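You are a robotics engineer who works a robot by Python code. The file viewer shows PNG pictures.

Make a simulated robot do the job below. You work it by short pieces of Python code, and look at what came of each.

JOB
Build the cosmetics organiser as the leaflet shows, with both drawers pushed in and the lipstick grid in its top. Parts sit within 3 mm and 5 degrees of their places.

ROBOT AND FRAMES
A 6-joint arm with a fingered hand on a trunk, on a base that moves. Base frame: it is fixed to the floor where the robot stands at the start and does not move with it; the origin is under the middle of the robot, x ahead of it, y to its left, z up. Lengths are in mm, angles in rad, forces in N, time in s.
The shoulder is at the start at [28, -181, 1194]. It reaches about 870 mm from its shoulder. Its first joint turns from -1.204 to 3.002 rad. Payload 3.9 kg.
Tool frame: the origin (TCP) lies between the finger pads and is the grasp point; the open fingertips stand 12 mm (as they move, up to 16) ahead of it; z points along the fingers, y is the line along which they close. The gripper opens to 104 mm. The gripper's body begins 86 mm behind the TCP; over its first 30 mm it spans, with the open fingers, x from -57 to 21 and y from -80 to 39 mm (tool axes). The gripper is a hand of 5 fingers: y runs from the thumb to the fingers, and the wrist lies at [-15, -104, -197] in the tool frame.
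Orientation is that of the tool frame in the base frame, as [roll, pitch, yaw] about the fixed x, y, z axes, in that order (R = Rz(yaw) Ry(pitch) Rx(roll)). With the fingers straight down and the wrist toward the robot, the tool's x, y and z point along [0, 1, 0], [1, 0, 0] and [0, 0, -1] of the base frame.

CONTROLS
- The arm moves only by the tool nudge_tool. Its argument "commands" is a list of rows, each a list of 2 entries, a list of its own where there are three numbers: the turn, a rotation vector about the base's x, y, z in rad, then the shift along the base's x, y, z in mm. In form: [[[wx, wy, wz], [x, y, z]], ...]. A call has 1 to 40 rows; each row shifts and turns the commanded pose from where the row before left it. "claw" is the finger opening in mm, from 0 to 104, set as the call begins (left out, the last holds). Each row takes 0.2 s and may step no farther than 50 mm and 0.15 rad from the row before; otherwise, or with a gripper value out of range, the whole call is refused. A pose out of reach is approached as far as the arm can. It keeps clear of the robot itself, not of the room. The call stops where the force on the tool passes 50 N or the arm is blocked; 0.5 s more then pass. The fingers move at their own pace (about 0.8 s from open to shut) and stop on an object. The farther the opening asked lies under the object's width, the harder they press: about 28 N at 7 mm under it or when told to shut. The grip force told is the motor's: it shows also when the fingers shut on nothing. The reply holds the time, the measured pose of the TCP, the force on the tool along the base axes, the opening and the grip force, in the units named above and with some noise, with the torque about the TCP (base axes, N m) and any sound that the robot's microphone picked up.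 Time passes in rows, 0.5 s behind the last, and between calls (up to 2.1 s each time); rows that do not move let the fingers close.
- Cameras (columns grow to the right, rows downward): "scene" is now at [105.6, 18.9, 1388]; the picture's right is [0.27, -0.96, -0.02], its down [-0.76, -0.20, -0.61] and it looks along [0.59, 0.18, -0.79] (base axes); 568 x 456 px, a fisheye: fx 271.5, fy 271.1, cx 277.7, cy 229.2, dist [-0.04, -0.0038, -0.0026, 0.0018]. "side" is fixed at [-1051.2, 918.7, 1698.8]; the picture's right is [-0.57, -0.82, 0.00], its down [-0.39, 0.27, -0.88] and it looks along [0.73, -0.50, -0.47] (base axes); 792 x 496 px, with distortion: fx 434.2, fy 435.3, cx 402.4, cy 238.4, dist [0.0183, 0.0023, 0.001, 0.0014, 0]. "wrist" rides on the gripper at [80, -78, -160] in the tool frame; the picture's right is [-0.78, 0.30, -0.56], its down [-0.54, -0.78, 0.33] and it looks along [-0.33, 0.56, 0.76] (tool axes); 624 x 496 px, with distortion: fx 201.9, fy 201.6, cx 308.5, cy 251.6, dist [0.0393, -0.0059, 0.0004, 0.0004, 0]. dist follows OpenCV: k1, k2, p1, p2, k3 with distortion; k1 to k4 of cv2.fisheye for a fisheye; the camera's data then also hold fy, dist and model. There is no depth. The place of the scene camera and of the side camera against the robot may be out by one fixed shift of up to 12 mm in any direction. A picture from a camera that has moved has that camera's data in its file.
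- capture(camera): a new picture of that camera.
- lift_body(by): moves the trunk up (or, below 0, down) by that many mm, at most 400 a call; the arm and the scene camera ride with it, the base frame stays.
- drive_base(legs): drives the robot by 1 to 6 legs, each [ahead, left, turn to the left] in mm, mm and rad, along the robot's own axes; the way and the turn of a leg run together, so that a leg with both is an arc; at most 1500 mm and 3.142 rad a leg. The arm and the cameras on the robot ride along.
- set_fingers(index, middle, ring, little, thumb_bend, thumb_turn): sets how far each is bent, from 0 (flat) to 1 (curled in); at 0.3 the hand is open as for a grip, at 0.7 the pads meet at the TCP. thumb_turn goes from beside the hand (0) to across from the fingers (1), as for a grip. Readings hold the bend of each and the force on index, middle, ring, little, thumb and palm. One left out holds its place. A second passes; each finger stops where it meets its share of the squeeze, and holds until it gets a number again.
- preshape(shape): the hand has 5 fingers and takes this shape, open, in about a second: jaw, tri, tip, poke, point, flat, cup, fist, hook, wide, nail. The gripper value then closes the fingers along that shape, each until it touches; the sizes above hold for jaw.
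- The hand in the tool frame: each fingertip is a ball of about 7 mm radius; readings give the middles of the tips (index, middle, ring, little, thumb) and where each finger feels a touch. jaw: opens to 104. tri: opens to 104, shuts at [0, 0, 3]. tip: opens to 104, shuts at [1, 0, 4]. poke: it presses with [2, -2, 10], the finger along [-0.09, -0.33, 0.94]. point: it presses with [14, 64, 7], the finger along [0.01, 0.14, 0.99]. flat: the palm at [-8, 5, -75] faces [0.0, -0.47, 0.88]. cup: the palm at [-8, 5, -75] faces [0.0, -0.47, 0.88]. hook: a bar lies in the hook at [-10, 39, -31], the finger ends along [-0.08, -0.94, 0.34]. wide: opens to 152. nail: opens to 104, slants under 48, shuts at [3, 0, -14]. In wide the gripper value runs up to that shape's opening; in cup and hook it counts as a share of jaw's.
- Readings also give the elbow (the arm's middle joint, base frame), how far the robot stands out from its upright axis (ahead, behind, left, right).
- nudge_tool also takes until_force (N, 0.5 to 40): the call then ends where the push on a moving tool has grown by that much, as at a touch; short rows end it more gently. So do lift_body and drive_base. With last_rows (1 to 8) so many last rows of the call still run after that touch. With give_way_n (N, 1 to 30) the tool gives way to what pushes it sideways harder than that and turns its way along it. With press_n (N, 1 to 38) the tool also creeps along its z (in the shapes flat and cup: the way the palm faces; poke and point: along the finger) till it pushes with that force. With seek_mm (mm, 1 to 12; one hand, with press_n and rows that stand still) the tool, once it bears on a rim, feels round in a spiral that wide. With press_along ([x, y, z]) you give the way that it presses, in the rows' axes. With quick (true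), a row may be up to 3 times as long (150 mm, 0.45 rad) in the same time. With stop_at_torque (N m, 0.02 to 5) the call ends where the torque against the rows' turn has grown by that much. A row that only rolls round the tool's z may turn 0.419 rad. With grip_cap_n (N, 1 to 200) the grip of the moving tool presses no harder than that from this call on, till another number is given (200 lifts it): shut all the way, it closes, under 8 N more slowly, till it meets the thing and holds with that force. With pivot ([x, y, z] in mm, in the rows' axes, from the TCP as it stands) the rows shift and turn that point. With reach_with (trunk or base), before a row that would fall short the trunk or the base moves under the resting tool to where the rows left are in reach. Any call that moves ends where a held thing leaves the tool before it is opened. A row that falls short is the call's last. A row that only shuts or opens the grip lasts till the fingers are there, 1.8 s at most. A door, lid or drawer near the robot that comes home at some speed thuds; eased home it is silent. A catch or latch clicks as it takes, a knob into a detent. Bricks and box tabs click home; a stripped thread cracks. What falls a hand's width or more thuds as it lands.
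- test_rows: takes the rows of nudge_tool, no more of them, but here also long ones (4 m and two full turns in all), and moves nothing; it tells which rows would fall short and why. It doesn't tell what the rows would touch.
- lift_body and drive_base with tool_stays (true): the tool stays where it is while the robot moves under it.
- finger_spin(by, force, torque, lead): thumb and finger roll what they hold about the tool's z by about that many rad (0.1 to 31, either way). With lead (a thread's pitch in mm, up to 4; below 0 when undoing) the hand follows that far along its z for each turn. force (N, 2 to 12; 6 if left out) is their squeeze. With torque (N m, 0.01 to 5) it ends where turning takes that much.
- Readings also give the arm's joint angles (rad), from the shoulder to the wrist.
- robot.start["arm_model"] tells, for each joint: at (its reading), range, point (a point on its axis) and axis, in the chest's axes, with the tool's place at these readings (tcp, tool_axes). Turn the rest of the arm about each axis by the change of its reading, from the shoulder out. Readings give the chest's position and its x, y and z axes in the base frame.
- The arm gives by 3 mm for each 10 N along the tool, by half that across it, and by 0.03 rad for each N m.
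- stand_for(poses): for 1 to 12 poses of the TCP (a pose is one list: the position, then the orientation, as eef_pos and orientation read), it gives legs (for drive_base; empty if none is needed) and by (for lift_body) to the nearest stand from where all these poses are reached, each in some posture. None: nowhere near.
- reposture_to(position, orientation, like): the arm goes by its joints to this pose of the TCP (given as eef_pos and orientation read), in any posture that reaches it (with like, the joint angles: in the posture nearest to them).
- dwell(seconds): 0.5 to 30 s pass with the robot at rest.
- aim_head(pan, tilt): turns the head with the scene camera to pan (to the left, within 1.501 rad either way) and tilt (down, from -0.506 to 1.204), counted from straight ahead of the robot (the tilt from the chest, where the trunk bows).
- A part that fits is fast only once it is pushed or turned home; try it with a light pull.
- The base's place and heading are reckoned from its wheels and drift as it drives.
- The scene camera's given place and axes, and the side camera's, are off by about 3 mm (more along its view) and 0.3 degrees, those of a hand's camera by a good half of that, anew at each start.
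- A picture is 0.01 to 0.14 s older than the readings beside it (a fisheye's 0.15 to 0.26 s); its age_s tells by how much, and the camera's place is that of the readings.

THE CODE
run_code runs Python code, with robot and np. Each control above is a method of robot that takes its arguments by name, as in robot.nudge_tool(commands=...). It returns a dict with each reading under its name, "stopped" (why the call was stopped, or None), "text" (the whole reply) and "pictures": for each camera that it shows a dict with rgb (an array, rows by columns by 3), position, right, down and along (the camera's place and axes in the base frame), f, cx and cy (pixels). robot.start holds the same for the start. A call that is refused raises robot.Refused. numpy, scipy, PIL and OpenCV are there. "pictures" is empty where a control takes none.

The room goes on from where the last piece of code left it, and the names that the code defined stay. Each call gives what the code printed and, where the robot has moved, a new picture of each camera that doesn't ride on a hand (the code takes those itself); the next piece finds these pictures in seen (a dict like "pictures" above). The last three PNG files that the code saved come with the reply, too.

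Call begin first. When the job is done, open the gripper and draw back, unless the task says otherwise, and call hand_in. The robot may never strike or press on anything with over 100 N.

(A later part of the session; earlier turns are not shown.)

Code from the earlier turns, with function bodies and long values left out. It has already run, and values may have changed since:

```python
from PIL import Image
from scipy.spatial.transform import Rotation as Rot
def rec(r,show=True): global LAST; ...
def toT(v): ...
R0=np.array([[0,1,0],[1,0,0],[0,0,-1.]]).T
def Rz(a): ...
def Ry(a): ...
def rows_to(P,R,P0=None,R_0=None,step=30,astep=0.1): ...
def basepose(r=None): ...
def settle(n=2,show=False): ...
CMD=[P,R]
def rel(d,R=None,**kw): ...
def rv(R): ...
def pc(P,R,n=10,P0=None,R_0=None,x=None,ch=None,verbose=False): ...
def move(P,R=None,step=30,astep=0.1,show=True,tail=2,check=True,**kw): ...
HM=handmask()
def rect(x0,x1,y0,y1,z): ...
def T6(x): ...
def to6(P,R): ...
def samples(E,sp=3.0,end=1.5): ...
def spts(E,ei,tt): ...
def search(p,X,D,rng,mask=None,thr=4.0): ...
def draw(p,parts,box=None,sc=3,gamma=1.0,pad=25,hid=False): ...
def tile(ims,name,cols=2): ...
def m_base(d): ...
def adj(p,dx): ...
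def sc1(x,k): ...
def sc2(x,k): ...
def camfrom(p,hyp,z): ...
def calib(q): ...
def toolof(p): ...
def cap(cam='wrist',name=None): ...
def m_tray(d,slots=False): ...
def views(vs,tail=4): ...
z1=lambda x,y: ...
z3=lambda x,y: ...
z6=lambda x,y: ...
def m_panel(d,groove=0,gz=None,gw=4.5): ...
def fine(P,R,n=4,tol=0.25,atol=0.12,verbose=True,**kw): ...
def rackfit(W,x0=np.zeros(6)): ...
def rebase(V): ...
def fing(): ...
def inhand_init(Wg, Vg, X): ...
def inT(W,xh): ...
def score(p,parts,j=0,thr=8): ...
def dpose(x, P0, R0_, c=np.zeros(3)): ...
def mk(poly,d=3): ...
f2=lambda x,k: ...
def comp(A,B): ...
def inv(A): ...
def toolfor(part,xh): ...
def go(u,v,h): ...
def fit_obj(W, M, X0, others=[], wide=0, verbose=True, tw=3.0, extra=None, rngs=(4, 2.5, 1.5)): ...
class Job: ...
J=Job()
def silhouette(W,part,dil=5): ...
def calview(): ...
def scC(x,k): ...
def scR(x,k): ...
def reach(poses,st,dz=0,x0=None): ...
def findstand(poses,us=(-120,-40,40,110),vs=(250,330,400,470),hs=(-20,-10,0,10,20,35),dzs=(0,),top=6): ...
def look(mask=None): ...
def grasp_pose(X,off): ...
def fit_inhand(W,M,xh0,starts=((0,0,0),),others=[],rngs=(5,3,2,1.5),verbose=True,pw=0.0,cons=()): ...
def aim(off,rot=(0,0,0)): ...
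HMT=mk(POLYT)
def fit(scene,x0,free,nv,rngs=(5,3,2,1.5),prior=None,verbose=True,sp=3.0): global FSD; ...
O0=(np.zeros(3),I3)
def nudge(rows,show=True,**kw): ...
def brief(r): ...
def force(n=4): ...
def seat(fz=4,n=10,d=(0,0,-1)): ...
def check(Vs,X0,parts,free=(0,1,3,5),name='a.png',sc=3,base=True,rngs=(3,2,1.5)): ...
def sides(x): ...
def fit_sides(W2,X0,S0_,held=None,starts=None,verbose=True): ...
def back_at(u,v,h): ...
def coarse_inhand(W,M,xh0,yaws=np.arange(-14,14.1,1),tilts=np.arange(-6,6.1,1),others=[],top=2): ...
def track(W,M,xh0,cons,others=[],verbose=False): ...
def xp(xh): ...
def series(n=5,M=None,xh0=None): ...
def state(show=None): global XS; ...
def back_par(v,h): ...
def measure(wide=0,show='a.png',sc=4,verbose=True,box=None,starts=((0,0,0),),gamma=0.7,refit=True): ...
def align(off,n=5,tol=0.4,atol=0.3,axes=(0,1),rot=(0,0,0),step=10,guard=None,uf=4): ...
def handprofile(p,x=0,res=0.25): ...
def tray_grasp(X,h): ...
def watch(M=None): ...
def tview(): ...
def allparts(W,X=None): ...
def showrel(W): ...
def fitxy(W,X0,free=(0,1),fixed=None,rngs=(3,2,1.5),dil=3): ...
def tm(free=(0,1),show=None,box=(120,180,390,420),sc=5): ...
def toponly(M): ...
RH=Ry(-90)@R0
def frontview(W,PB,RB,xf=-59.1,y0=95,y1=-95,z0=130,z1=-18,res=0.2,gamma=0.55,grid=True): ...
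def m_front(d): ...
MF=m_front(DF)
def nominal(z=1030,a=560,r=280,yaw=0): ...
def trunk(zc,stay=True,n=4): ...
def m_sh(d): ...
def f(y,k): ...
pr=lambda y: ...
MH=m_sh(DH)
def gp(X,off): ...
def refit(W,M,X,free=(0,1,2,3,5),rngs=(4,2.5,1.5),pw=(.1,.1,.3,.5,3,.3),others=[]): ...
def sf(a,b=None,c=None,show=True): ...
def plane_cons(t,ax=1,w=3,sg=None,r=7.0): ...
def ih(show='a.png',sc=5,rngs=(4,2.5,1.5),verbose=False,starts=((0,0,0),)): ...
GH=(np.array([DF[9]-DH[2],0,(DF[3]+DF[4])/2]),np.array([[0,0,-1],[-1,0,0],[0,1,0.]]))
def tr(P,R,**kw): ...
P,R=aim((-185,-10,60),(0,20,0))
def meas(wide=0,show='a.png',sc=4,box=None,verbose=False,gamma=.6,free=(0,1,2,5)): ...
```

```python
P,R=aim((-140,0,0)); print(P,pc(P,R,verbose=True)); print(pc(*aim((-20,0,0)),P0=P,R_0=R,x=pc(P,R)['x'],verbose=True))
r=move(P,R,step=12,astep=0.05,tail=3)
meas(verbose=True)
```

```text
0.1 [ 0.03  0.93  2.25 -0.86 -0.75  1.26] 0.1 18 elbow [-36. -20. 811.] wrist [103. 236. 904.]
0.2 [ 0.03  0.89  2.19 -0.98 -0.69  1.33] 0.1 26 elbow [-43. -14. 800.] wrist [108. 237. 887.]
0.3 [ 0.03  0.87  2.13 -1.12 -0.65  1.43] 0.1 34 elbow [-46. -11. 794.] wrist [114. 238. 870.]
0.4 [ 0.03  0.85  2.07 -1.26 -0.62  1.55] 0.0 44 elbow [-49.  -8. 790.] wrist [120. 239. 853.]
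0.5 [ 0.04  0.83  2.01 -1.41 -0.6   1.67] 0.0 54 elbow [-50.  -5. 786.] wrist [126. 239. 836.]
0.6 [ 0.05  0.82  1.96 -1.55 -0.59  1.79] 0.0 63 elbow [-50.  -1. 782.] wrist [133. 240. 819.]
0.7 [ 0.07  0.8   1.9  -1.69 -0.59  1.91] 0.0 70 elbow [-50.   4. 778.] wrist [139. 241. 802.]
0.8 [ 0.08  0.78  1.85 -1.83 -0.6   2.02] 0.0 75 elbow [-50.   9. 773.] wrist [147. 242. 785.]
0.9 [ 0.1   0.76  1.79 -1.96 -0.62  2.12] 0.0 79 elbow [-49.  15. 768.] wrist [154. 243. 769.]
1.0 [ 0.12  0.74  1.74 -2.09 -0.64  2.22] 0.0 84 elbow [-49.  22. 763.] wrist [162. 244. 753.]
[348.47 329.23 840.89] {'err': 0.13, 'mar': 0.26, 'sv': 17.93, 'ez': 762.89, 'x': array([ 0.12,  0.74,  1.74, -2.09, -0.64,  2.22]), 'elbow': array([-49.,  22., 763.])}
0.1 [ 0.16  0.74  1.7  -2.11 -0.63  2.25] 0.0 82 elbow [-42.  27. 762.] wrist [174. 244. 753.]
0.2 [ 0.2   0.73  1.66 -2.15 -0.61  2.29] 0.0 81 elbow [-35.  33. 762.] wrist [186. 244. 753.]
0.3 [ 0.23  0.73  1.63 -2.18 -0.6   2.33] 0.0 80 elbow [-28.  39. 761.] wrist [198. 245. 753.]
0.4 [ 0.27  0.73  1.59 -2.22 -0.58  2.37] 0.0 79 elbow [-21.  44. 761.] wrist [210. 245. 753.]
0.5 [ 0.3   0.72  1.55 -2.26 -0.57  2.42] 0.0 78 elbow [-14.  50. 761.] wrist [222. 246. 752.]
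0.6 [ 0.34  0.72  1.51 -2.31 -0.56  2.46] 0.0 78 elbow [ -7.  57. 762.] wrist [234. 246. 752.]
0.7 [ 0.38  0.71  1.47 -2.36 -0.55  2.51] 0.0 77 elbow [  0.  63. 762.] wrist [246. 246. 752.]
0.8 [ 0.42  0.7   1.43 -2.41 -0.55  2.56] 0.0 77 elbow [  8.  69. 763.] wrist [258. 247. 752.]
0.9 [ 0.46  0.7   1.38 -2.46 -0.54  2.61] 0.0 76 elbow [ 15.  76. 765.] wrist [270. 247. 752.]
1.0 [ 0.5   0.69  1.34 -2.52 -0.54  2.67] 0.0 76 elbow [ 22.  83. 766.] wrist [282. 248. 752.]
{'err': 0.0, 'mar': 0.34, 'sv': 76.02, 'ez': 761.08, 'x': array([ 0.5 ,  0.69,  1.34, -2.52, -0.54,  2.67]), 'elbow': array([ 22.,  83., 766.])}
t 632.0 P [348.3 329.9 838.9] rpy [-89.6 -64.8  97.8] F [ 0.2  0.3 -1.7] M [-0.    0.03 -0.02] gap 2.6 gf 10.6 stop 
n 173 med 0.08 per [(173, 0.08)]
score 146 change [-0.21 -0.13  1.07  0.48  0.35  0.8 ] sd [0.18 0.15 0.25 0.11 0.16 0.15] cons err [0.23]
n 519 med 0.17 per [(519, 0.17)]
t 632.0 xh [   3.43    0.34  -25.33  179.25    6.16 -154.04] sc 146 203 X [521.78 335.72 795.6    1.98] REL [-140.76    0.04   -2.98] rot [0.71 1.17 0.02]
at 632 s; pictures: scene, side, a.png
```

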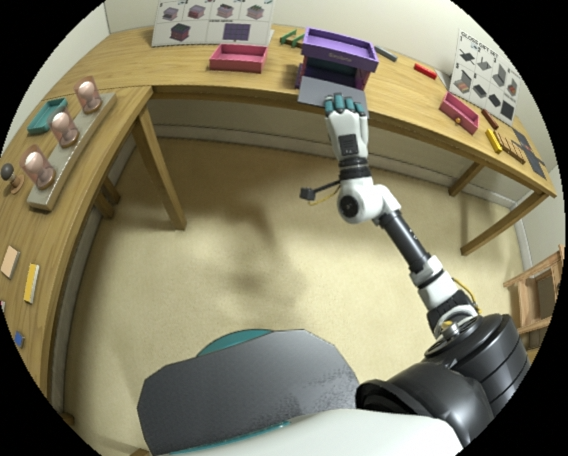

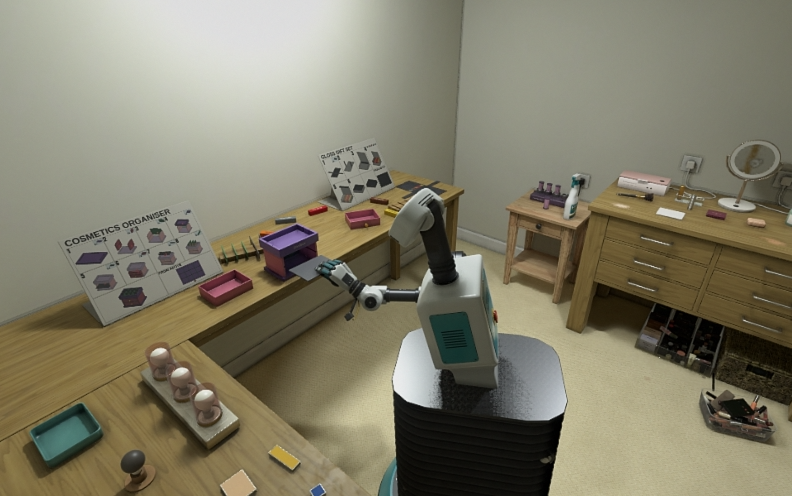

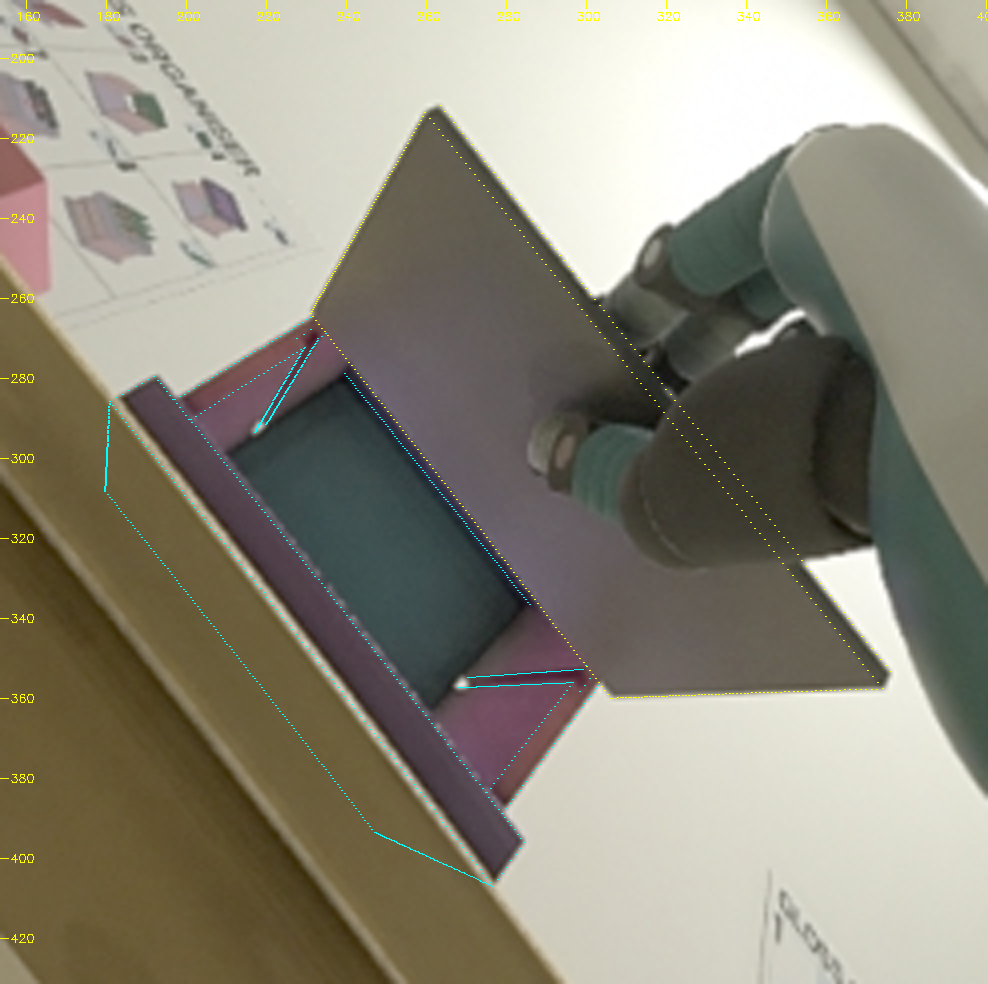

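```python
MF=(MF[0],MF[1]+[((-76,-400,-45),(300,400,-15))]); J.fixed=[(MF,O0)]
def al(off,n=4,tol=0.3,atol=0.25,axes=(1,2),rot=(0,0,0),gain=0.7,uf=3,step=6,minsc=60,**kw):
    off=np.array(off,float)
    for i in range(n):
        P,R=aim(off,rot); d=P-CMD[0]; w_=rv(R@CMD[1].T)
        if np.linalg.norm(d)<2.5 and np.degrees(np.linalg.norm(w_))<1: P=CMD[0]+gain*d; R=Rot.from_rotvec(gain*w_).as_matrix()@CMD[1]
        r=move(P,R,step=step,show=False,tail=2,until_force=uf)
        e=meas(**kw)-off; a=J.a-rot
        if r['stopped']: print('STOP',r['stopped'][:70]); return False
        if J.sc<minsc or J.sx<minsc: print('BAD FIT'); return False
        if np.abs(e[list(axes)]).max()<tol and np.abs(a).max()<atol: return True
print(al((-128,0,0),n=1)); print(al((-118,0,0),n=4,sc=5))
```

```text
t 633.2 xh [   3.44    0.38  -25.32  179.19    6.17 -153.99] sc 141 214 X [522.05 336.17 796.49   2.21] REL [-128.2    -0.04   -0.15] rot [-0.09 -0.33 -0.19]
None
t 634.2 xh [   3.47    0.38  -25.31  179.2     6.18 -153.97] sc 137 186 X [521.11 336.26 796.05   2.08] REL [-117.25   -0.49    0.48] rot [ 0.05 -0.47 -0.05]
t 635.0 xh [   3.5     0.38  -25.34  179.23    6.18 -153.93] sc 144 193 X [521.42 335.72 796.57   2.15] REL [-118.13    0.5    -0.97] rot [-0.05  0.19 -0.13]
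t 635.8 xh [   3.51    0.38  -25.34  179.23    6.18 -153.93] sc 144 203 X [521.89 335.62 796.4    2.3 ] REL [-118.52    0.22   -0.37] rot [-0.1   0.22 -0.33]
t 636.6 xh [   3.49    0.41  -25.3   179.18    6.18 -153.92] sc 135 191 X [521.69 336.07 796.08   2.3 ] REL [-117.92    0.05    0.62] rot [ 0.02 -0.18  0.21]
None
at 637 s; pictures: scene, side, a.png
```

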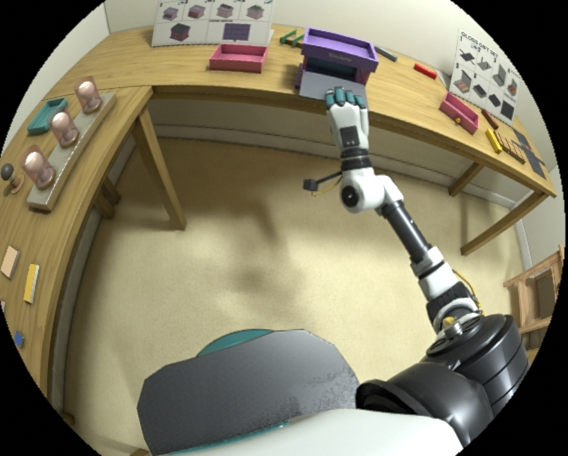

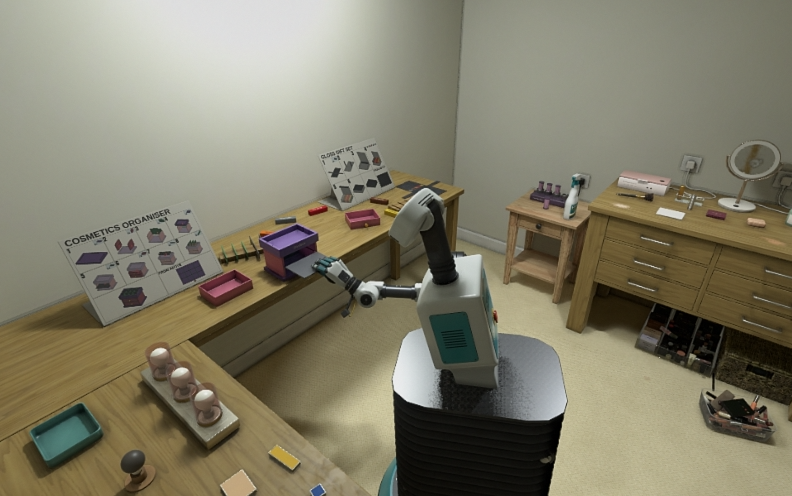

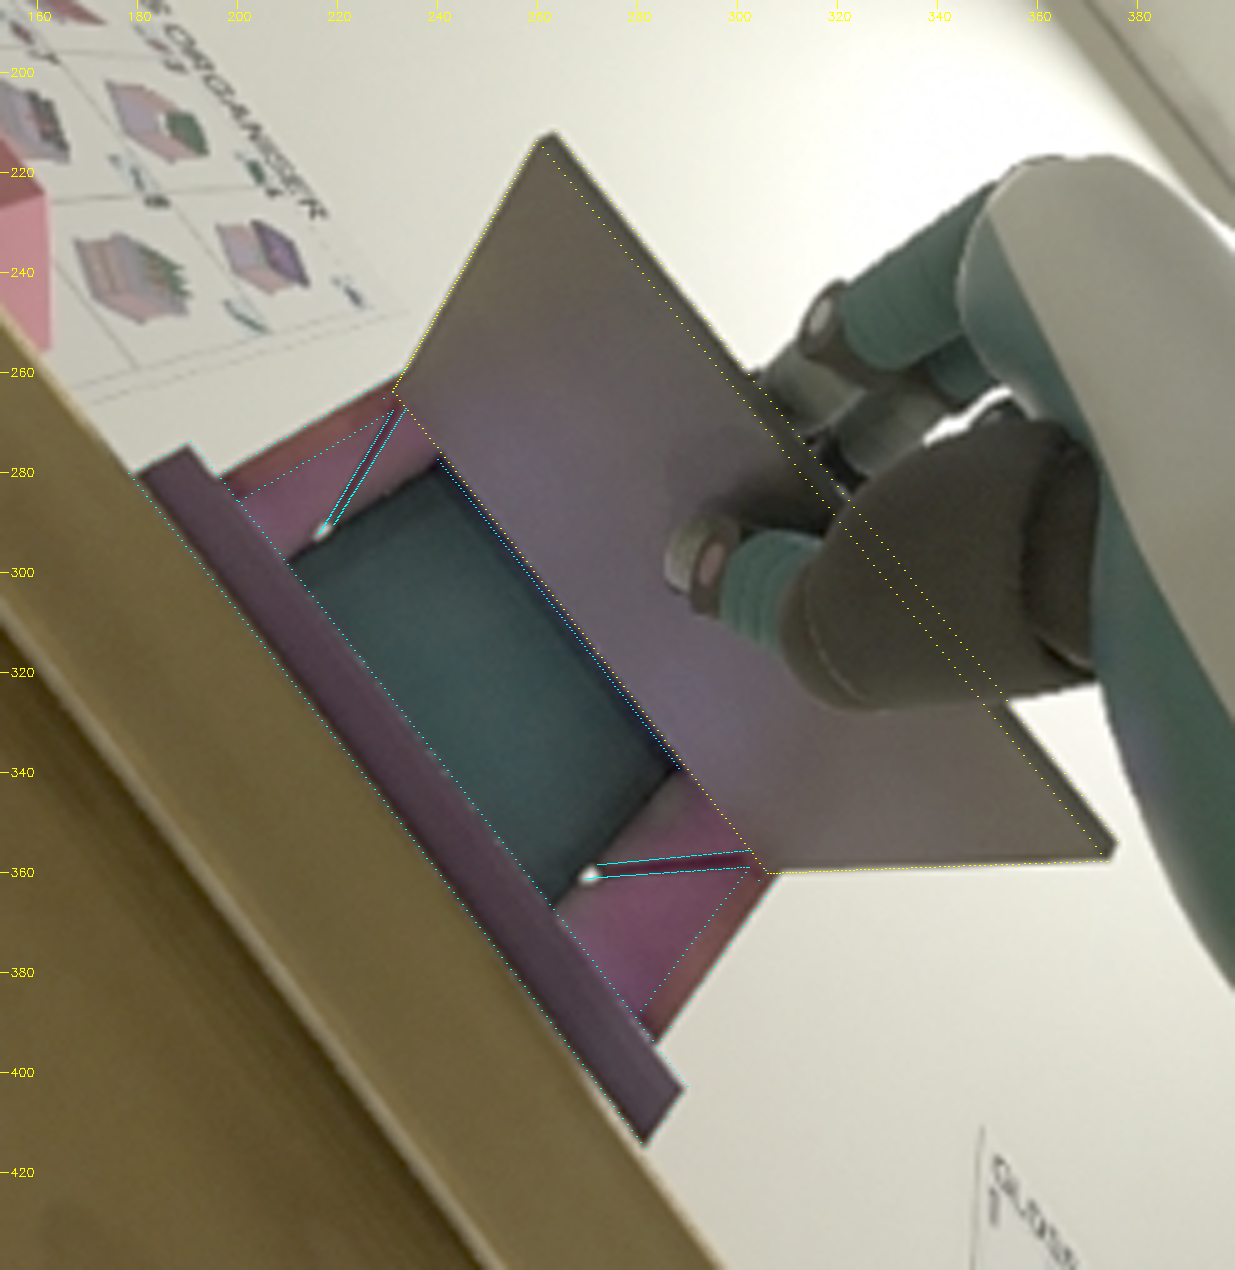

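```python
fw=T6(J.X)[1][:,0]; F0=force(3); print(F0)
r=rel(fw*10+[0,0,-0.3],step=1,until_force=2.5,tail=1); print(force(3)-F0)
meas(sc=5)
```

```text
[-0.26  0.18 -1.7 ]
t 639.9 P [381.4 330.2 841.9] rpy [-91.8 -63.9 100.4] F [ 0.2  0.9 -2. ] M [-0.03  0.08  0.02] gap 2.6 gf 10.5 stop 
[ 0.38 -0.84  0.1 ]
t 640.6 xh [   3.53    0.42  -25.31  179.19    6.22 -153.84] sc 130 163 X [521.63 335.6  795.81   2.19] REL [-107.84    0.19    0.5 ] rot [ 0.16 -0.11  0.22]
at 641 s; pictures: scene, side, a.png
```

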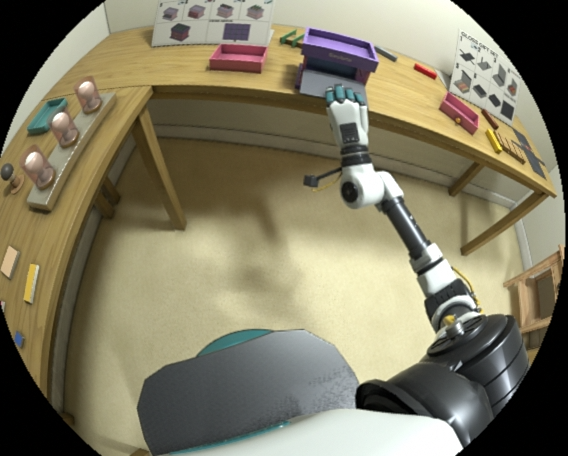

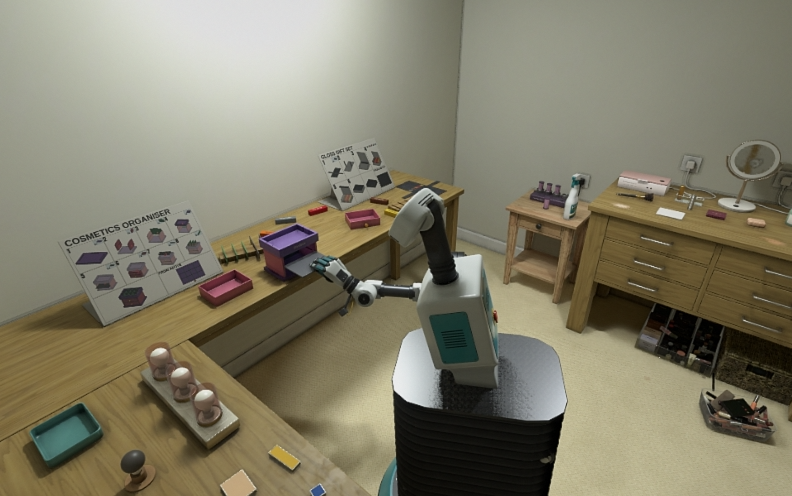

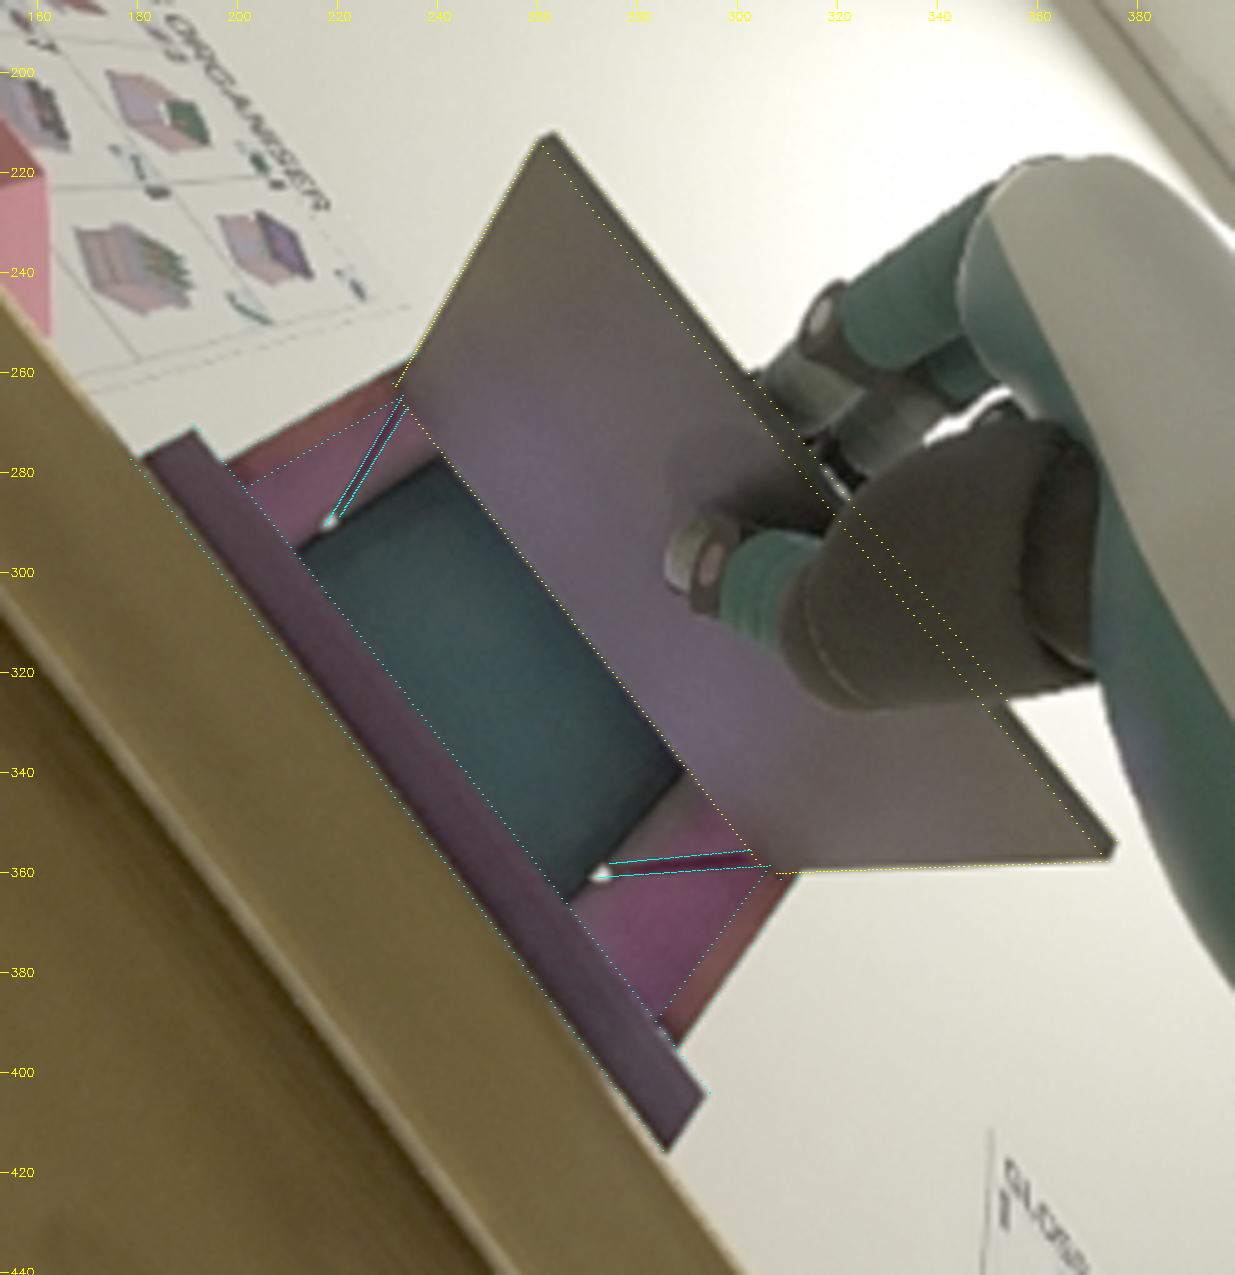

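```python
for d in (20,25,20,17):
    r=rel(fw*d,step=2.5,until_force=4,tail=1,show=False); print(r['stopped'],(force(3)-F0).round(1),toT(LAST['moment']).round(2))
    e=meas(sc=4)
    if r['stopped'] or abs(e[1])>1.5 or abs(e[2])>1.5: break
```

```text
None [ 0.3 -0.1  1.8] [-0.02 -0.    0.03]
t 643.4 xh [   3.62    0.45  -25.21  179.22    6.31 -153.79] sc 115 154 X [521.02 335.95 795.72   2.06] REL [-87.15  -0.23   0.6 ] rot [ 0.25 -0.1   0.26]
None [ 0.5 -0.8  0.7] [-0.01  0.02 -0.02]
t 646.5 xh [   3.81    0.7   -24.98  179.05    6.65 -153.61] sc 99 126 X [521.94 336.28 795.47   2.08] REL [-62.9   -0.77   0.49] rot [ 0.37  0.15 -0.09]
None [-0.5 -0.6  1. ] [-0.03  0.01  0.04]
t 649.2 xh [   3.78    0.79  -25.17  178.91    6.54 -153.62] sc 80 127 X [521.41 336.36 795.9    1.94] REL [-42.53  -0.28   0.06] rot [0.34 0.22 0.32]
None [-0.3 -0.   1.7] [-0.04  0.03 -0.04]
t 651.8 xh [   3.6     0.77  -25.41  178.81    6.11 -153.92] sc 73 140 X [521.54 335.7  796.13   1.86] REL [-25.83   1.04  -0.07] rot [0.1  0.18 0.72]
at 652 s; pictures: scene, side, a.png
```

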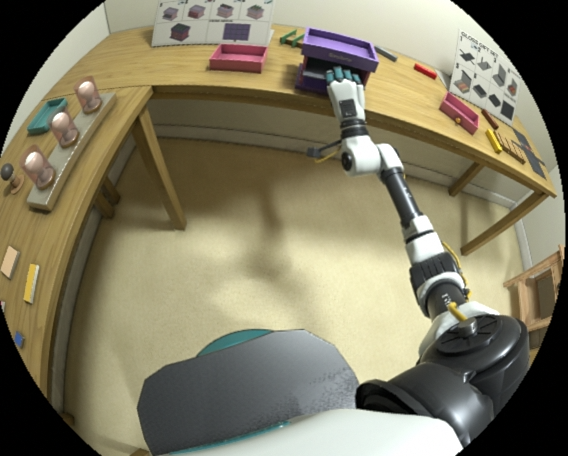

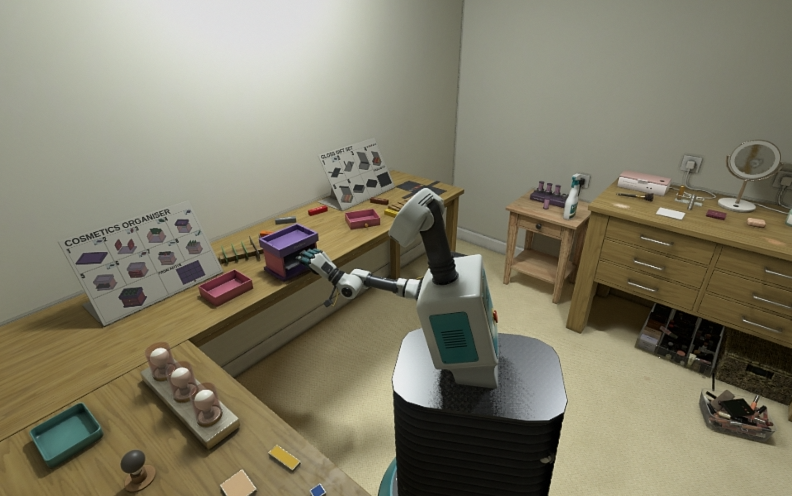

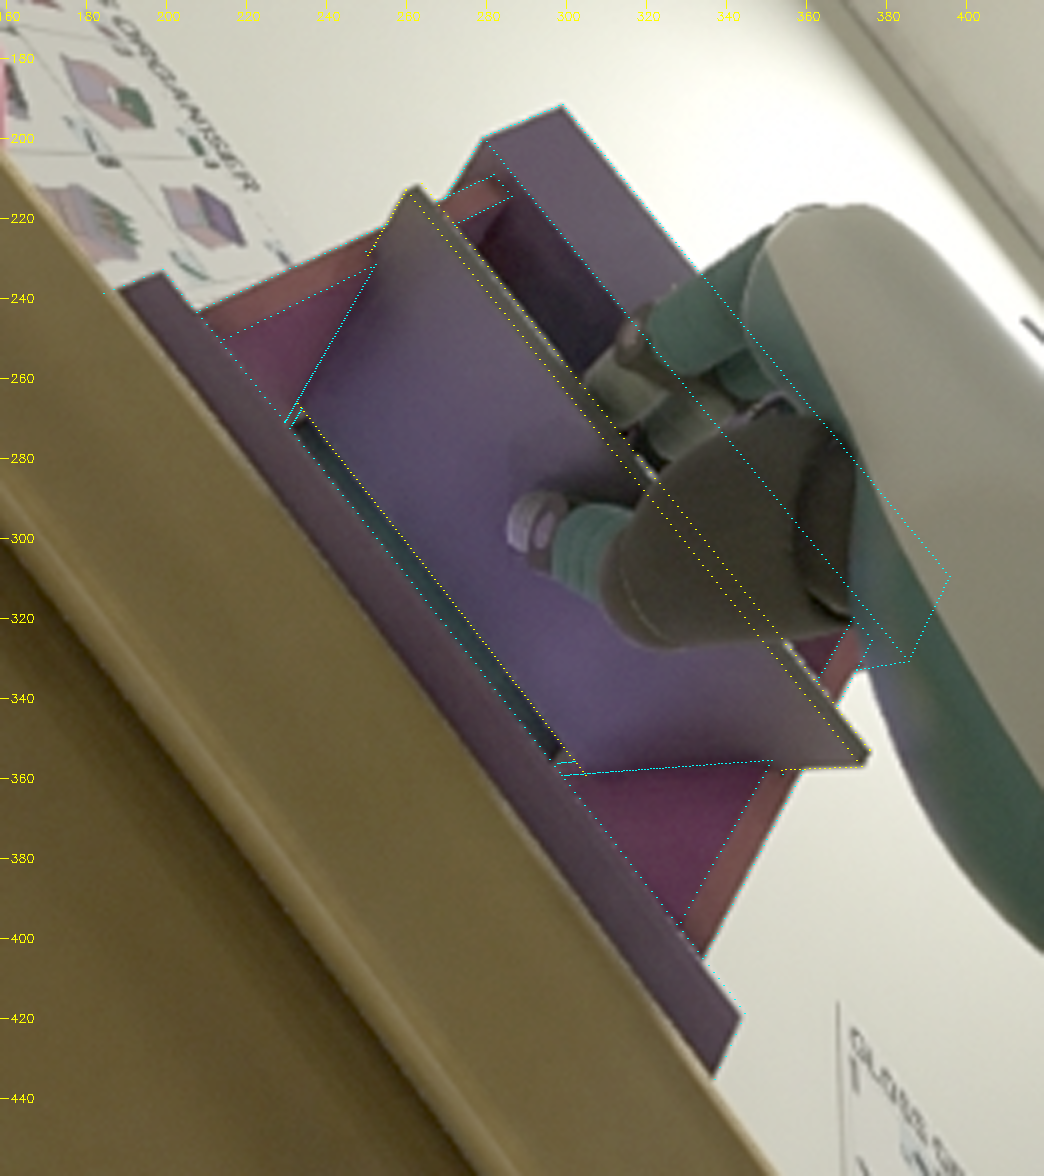

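```python
XS=J.X.copy()
sf(0.70,0.715,0.70); sf(0.66,0.68,0.66); sf(0.60)
r=rel(-fw*55,step=5,until_force=3)
RB=T6(np.r_[XS[:3],0,0,XS[5]])[1]; RHo=RB@RH
PK=np.array([2,-2,10.])
def orgp(p,X=None):
    X=J.X if X is None else X
    return X[:3]+Rz(X[5])@np.array(p,float)
P=orgp((-125,0,45.1))-RHo@PK
move(P,RHo,step=10,astep=0.06,until_force=5)
rec(robot.preshape(shape='poke')); fing()
W=look(HM); 
Image.fromarray(draw(W,[(*MH,*comp(T6(J.X),(GH[0]+[-26,0,0],GH[1]))),(*MF,*T6(J.X))],sc=4,gamma=.6,pad=45)).save('a.png')
```

```text
0.7 F [-0.2 -1.3  0.1] ff [2.4, 0.8, 0.0, 0.1, 4.3, 0.0] tips [[6.8, 11.5, 4.8], [-11.3, 4.3, 0.1], [8.4, -6.4, 2.8]] bend [0.65, 0.72, 0.95, 0.96, 0.7, 0.97]
0.66 F [-0.9 -0.1  0.4] ff [0.1, 0.0, 0.0, 0.1, 0.0, 0.0] tips [[6.1, 11.4, 3.8], [-11.0, 9.7, 4.3], [-0.4, -13.9, 3.6]] bend [0.66, 0.68, 0.95, 0.96, 0.66, 1.0]
0.6 F [ 0.1 -0.3 -2.3] ff [0.0, 1.9, 0.1, 0.0, 0.0, 0.0] tips [[5.3, 20.4, 3.6], [-9.8, 24.5, 4.2], [-1.4, -23.3, 2.5]] bend [0.6, 0.57, 0.95, 0.96, 0.6, 1.0]
t 658.7 P [407.8 330.7 842.6] rpy [-91.9 -64.  100.4] F [ 0.1  0.3 -0.1] M [ 0.01 -0.05  0.  ] gap 27.8 gf 0.1 stop 
t 660.9 P [386.1 329.3 842.6] rpy [ 43.9 -89.6 -41.9] F [ 0.3  0.2 -0.6] M [0.   0.01 0.01] gap 27.8 gf 0.0 stop 
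t 662.5 P [386.2 329.8 842.5] rpy [ 53.7 -89.8 -51.9] F [-0.2 -0.7  0.1] M [ 0.03 -0.01  0.01] gap 0.2 gf 0.0 stop 
tips [[2.2, 6.3, 4.3], [-9.1, -3.2, -41.0], [-24.5, -6.5, -52.7], [-38.0, -8.4, -54.1], [12.3, 2.0, -37.6]] ff [0.0, 0.1, 0.0, 0.0, 0.0, 0.1] bend [0.65, 0.9, 0.93, 0.92, 1.0, 0.93]
at 663 s; pictures: scene, side, a.png
```

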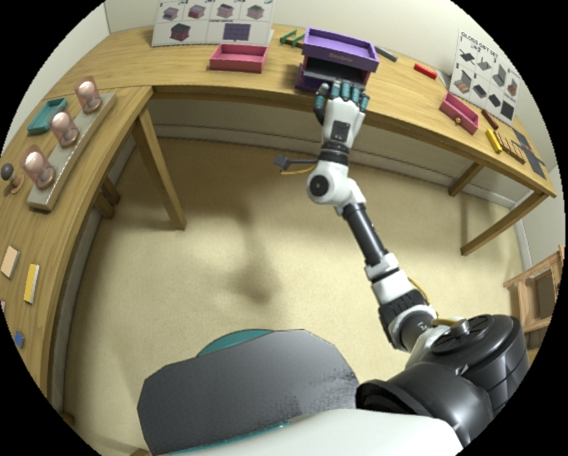

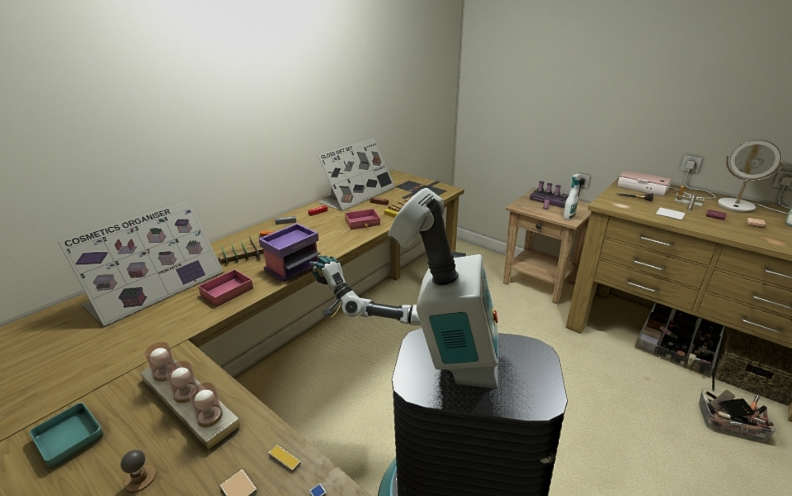

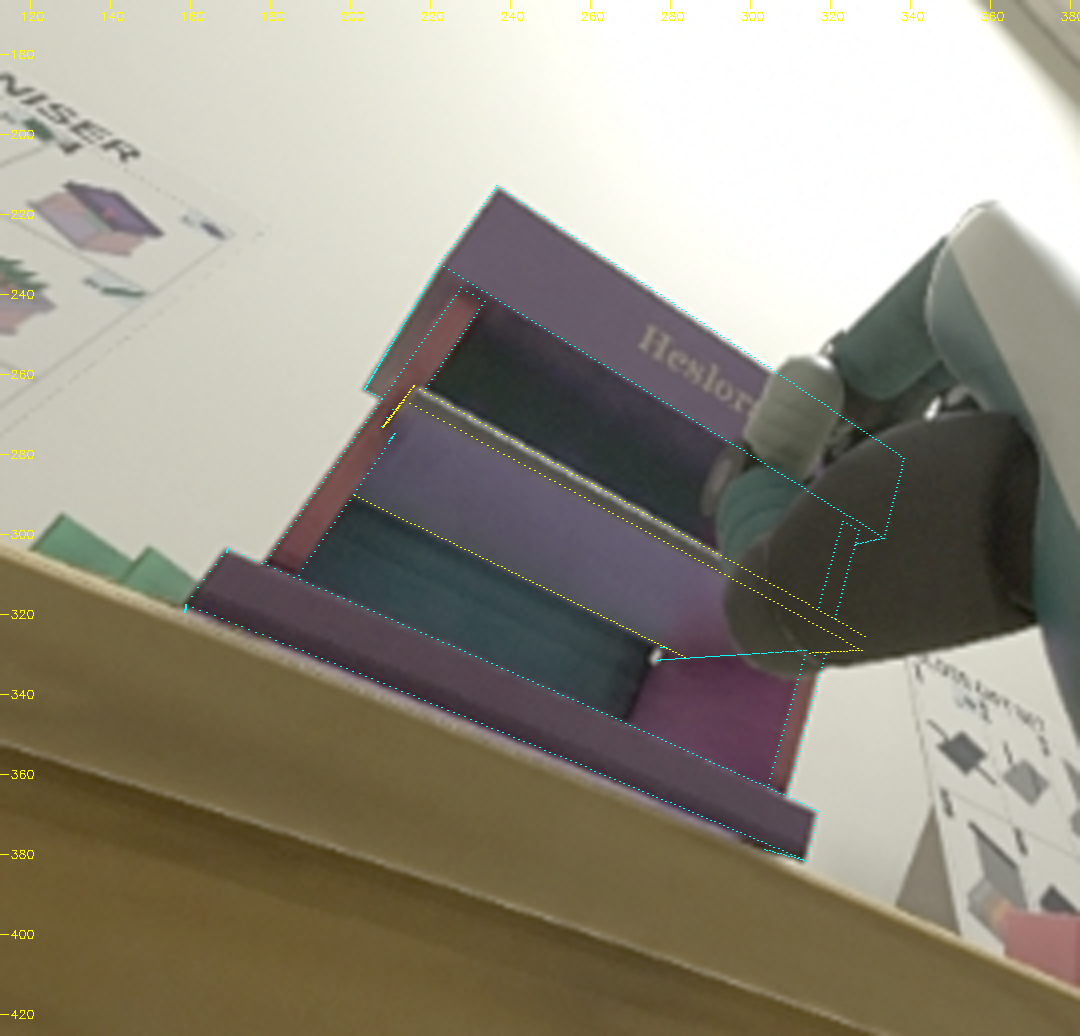

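```python
settle(4); fing(); T=np.array(LAST['fingertips'][0])
HMP=mk([(288,300),(292,255),(320,245),(345,220),(365,210),(624,300),(624,496),(400,496),(372,330),(320,342),(292,330)]) if False else HM|HMT
P=orgp((-105,0,44.6))-RHo@T; move(P,RHo,step=5,until_force=3)
F0=force(3)
r=rel(fw*34,step=2,until_force=3,tail=0); print(force(3)-F0, Rz(-J.X[5])@(CMD[0]+RHo@T-J.X[:3])); fing()
W=look(HMP)
Image.fromarray(draw(W,[(*MH,*comp(T6(J.X),(GH[0]+[-5,0,0],GH[1]))),(*MF,*T6(J.X))],sc=4,gamma=.6,pad=25)).save('a.png')
```

```text
tips [[2.4, 0.5, 2.4], [-9.4, -4.5, -46.6], [-24.9, -7.9, -54.6], [-36.3, -8.6, -60.6], [5.8, -3.1, -41.1]] ff [0.0, 0.0, 0.0, 0.0, 0.0, 0.0] bend [0.71, 0.93, 0.95, 0.96, 1.0, 1.0]
t 665.3 P [414.3 329.2 837.6] rpy [ 53.7 -89.8 -51.7] F [-0.4  0.3 -0.1] M [ 0.01 -0.    0.  ] gap 0.2 gf 0.1 stop 
t 670.0 P [448.8 330.6 839.2] rpy [ 68.1 -89.8 -66.1] F [-0.3  0.3  0.1] M [ 0.   -0.02  0.01] gap 0.2 gf 0.0 stop 
[-1.47  0.33 -1.  ] [-71.     0.26  44.52]
tips [[3.2, -1.2, 3.4], [-9.4, -4.5, -46.6], [-24.9, -7.9, -54.6], [-36.3, -8.6, -60.6], [5.8, -3.1, -41.1]] ff [0.5, 0.0, 0.0, 0.0, 0.0, 0.1] bend [0.71, 0.93, 0.95, 0.96, 1.0, 1.0]
at 671 s; pictures: scene, side, a.png
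```

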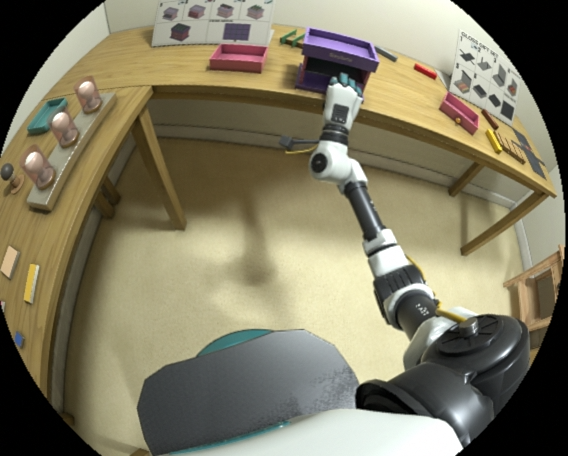

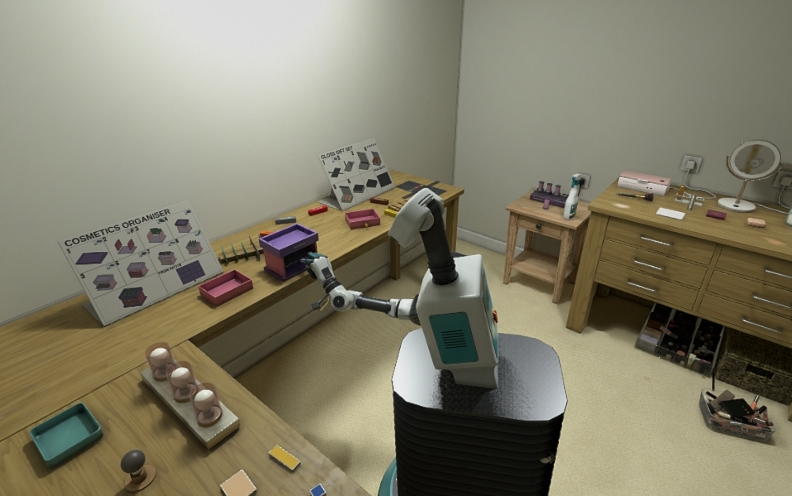

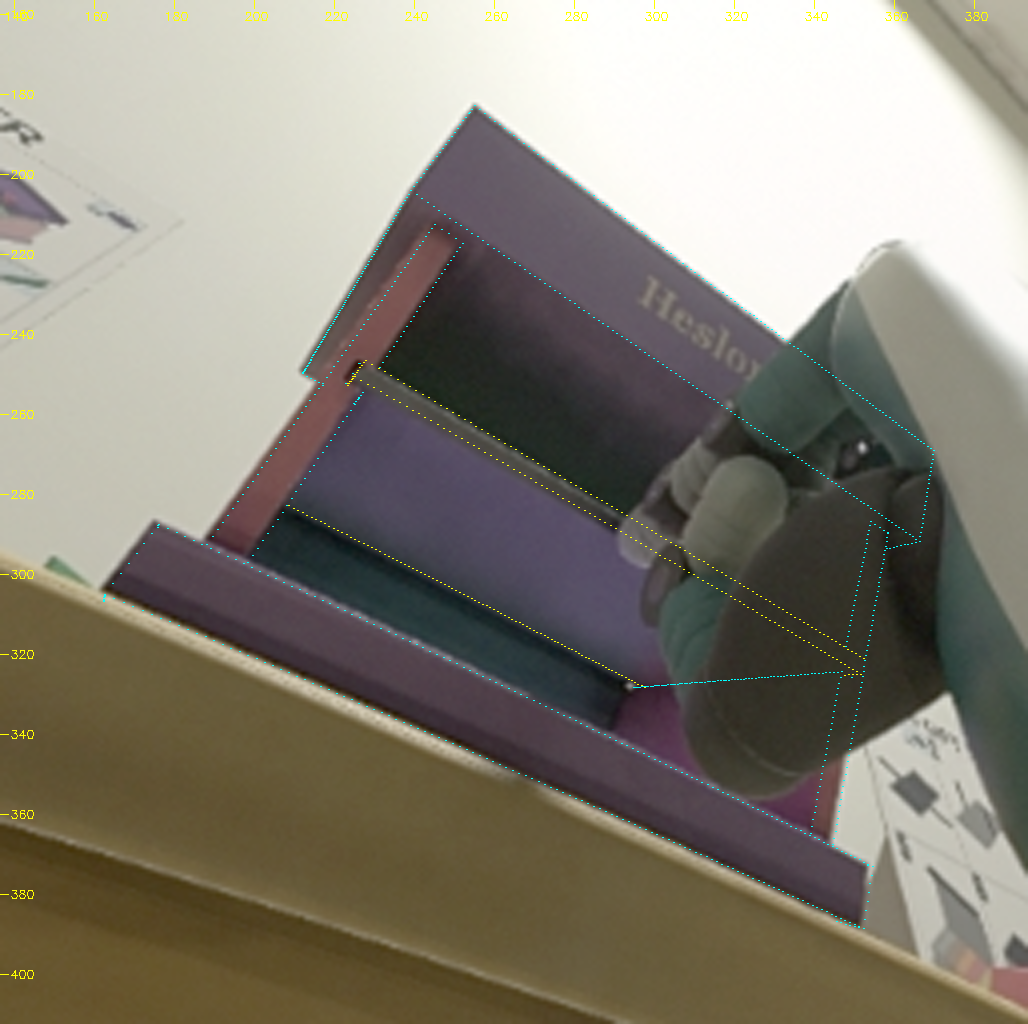

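```python
rel(-fw*3+[0,0,3.5],step=2,show=False); F0=force(3)
for i in range(7):
    r=rel(fw*(4 if i==0 else 1.5),step=0.75,until_force=4,tail=0,show=False); F=force(3)-F0; T=np.array(LAST['fingertips'][0]); print(F.round(1), Rz(-J.X[5])@(CMD[0]+RHo@T-J.X[:3]),T,LAST['finger forces'][0],r['extra'])
    if -F[0]>2.6 or LAST['finger forces'][0]>2.6: break
rel(-fw*45,step=8)
move(orgp((-125,-75,110)),RHo,step=20,until_force=5)
W=look(HMP); X=fit_obj(W,MF,J.X,tw=8)
y=fit(lambda y,k:(W,[(*MF,*T6(y)),(*MH,*comp(T6(y),(GH[0]+y[6:9],GH[1])))]),np.r_[X,0,0,0],[6,7,8],1,rngs=(2,1.5),sp=1.5,prior=lambda y:y[6:9]*[0.05,1,1]); print(y,FSD)
Image.fromarray(frontview(W,*T6(X),res=0.16)).save('a.png')
```

```text
[ 0.9 -1.   0.1] [-69.2    1.37  48.71] [3.5 1.2 3.2] 0.1 []
[0.5 0.1 0.8] [-68.2    0.68  48.31] [2.8 0.8 2.7] 0.2 []
[-0.3 -1.5  0.8] [-66.7    0.69  48.31] [2.8 0.8 2.7] 1.1 []
[-0.9 -0.1  1.4] [-65.2   0.7  48.3] [2.8 0.8 2.7] 1.9 []
[-2.7 -1.4  1.3] [-63.1   -0.59  46.7 ] [ 1.5 -0.8  3.3] 3.7 []
t 684.0 P [411.  328.7 842. ] rpy [ 42.2 -89.8 -40.3] F [ 0.5 -1.1  0. ] M [0.01 0.03 0.01] gap 0.2 gf 0.1 stop 
t 688.4 P [400.2 257.2 907.5] rpy [-133.8  -89.6  135.8] F [ 0.7 -0.4  0.3] M [ 0.    0.01 -0.02] gap 0.2 gf 0.1 stop 
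n 597 med 0.12 per [(597, 0.12)]
obj [519.43 334.67 795.22   0.08   0.12   2.47] sd [0.13 0.12 0.04 0.03 0.04 0.17]
n 1590 med 0.14 per [(1130, 0.12), (460, 0.29)]
[519.43 334.67 795.22   0.08   0.12   2.47  -4.99  -0.47  -0.28] [1.43 0.31 0.05]
at 688 s; pictures: scene, side, a.png
```

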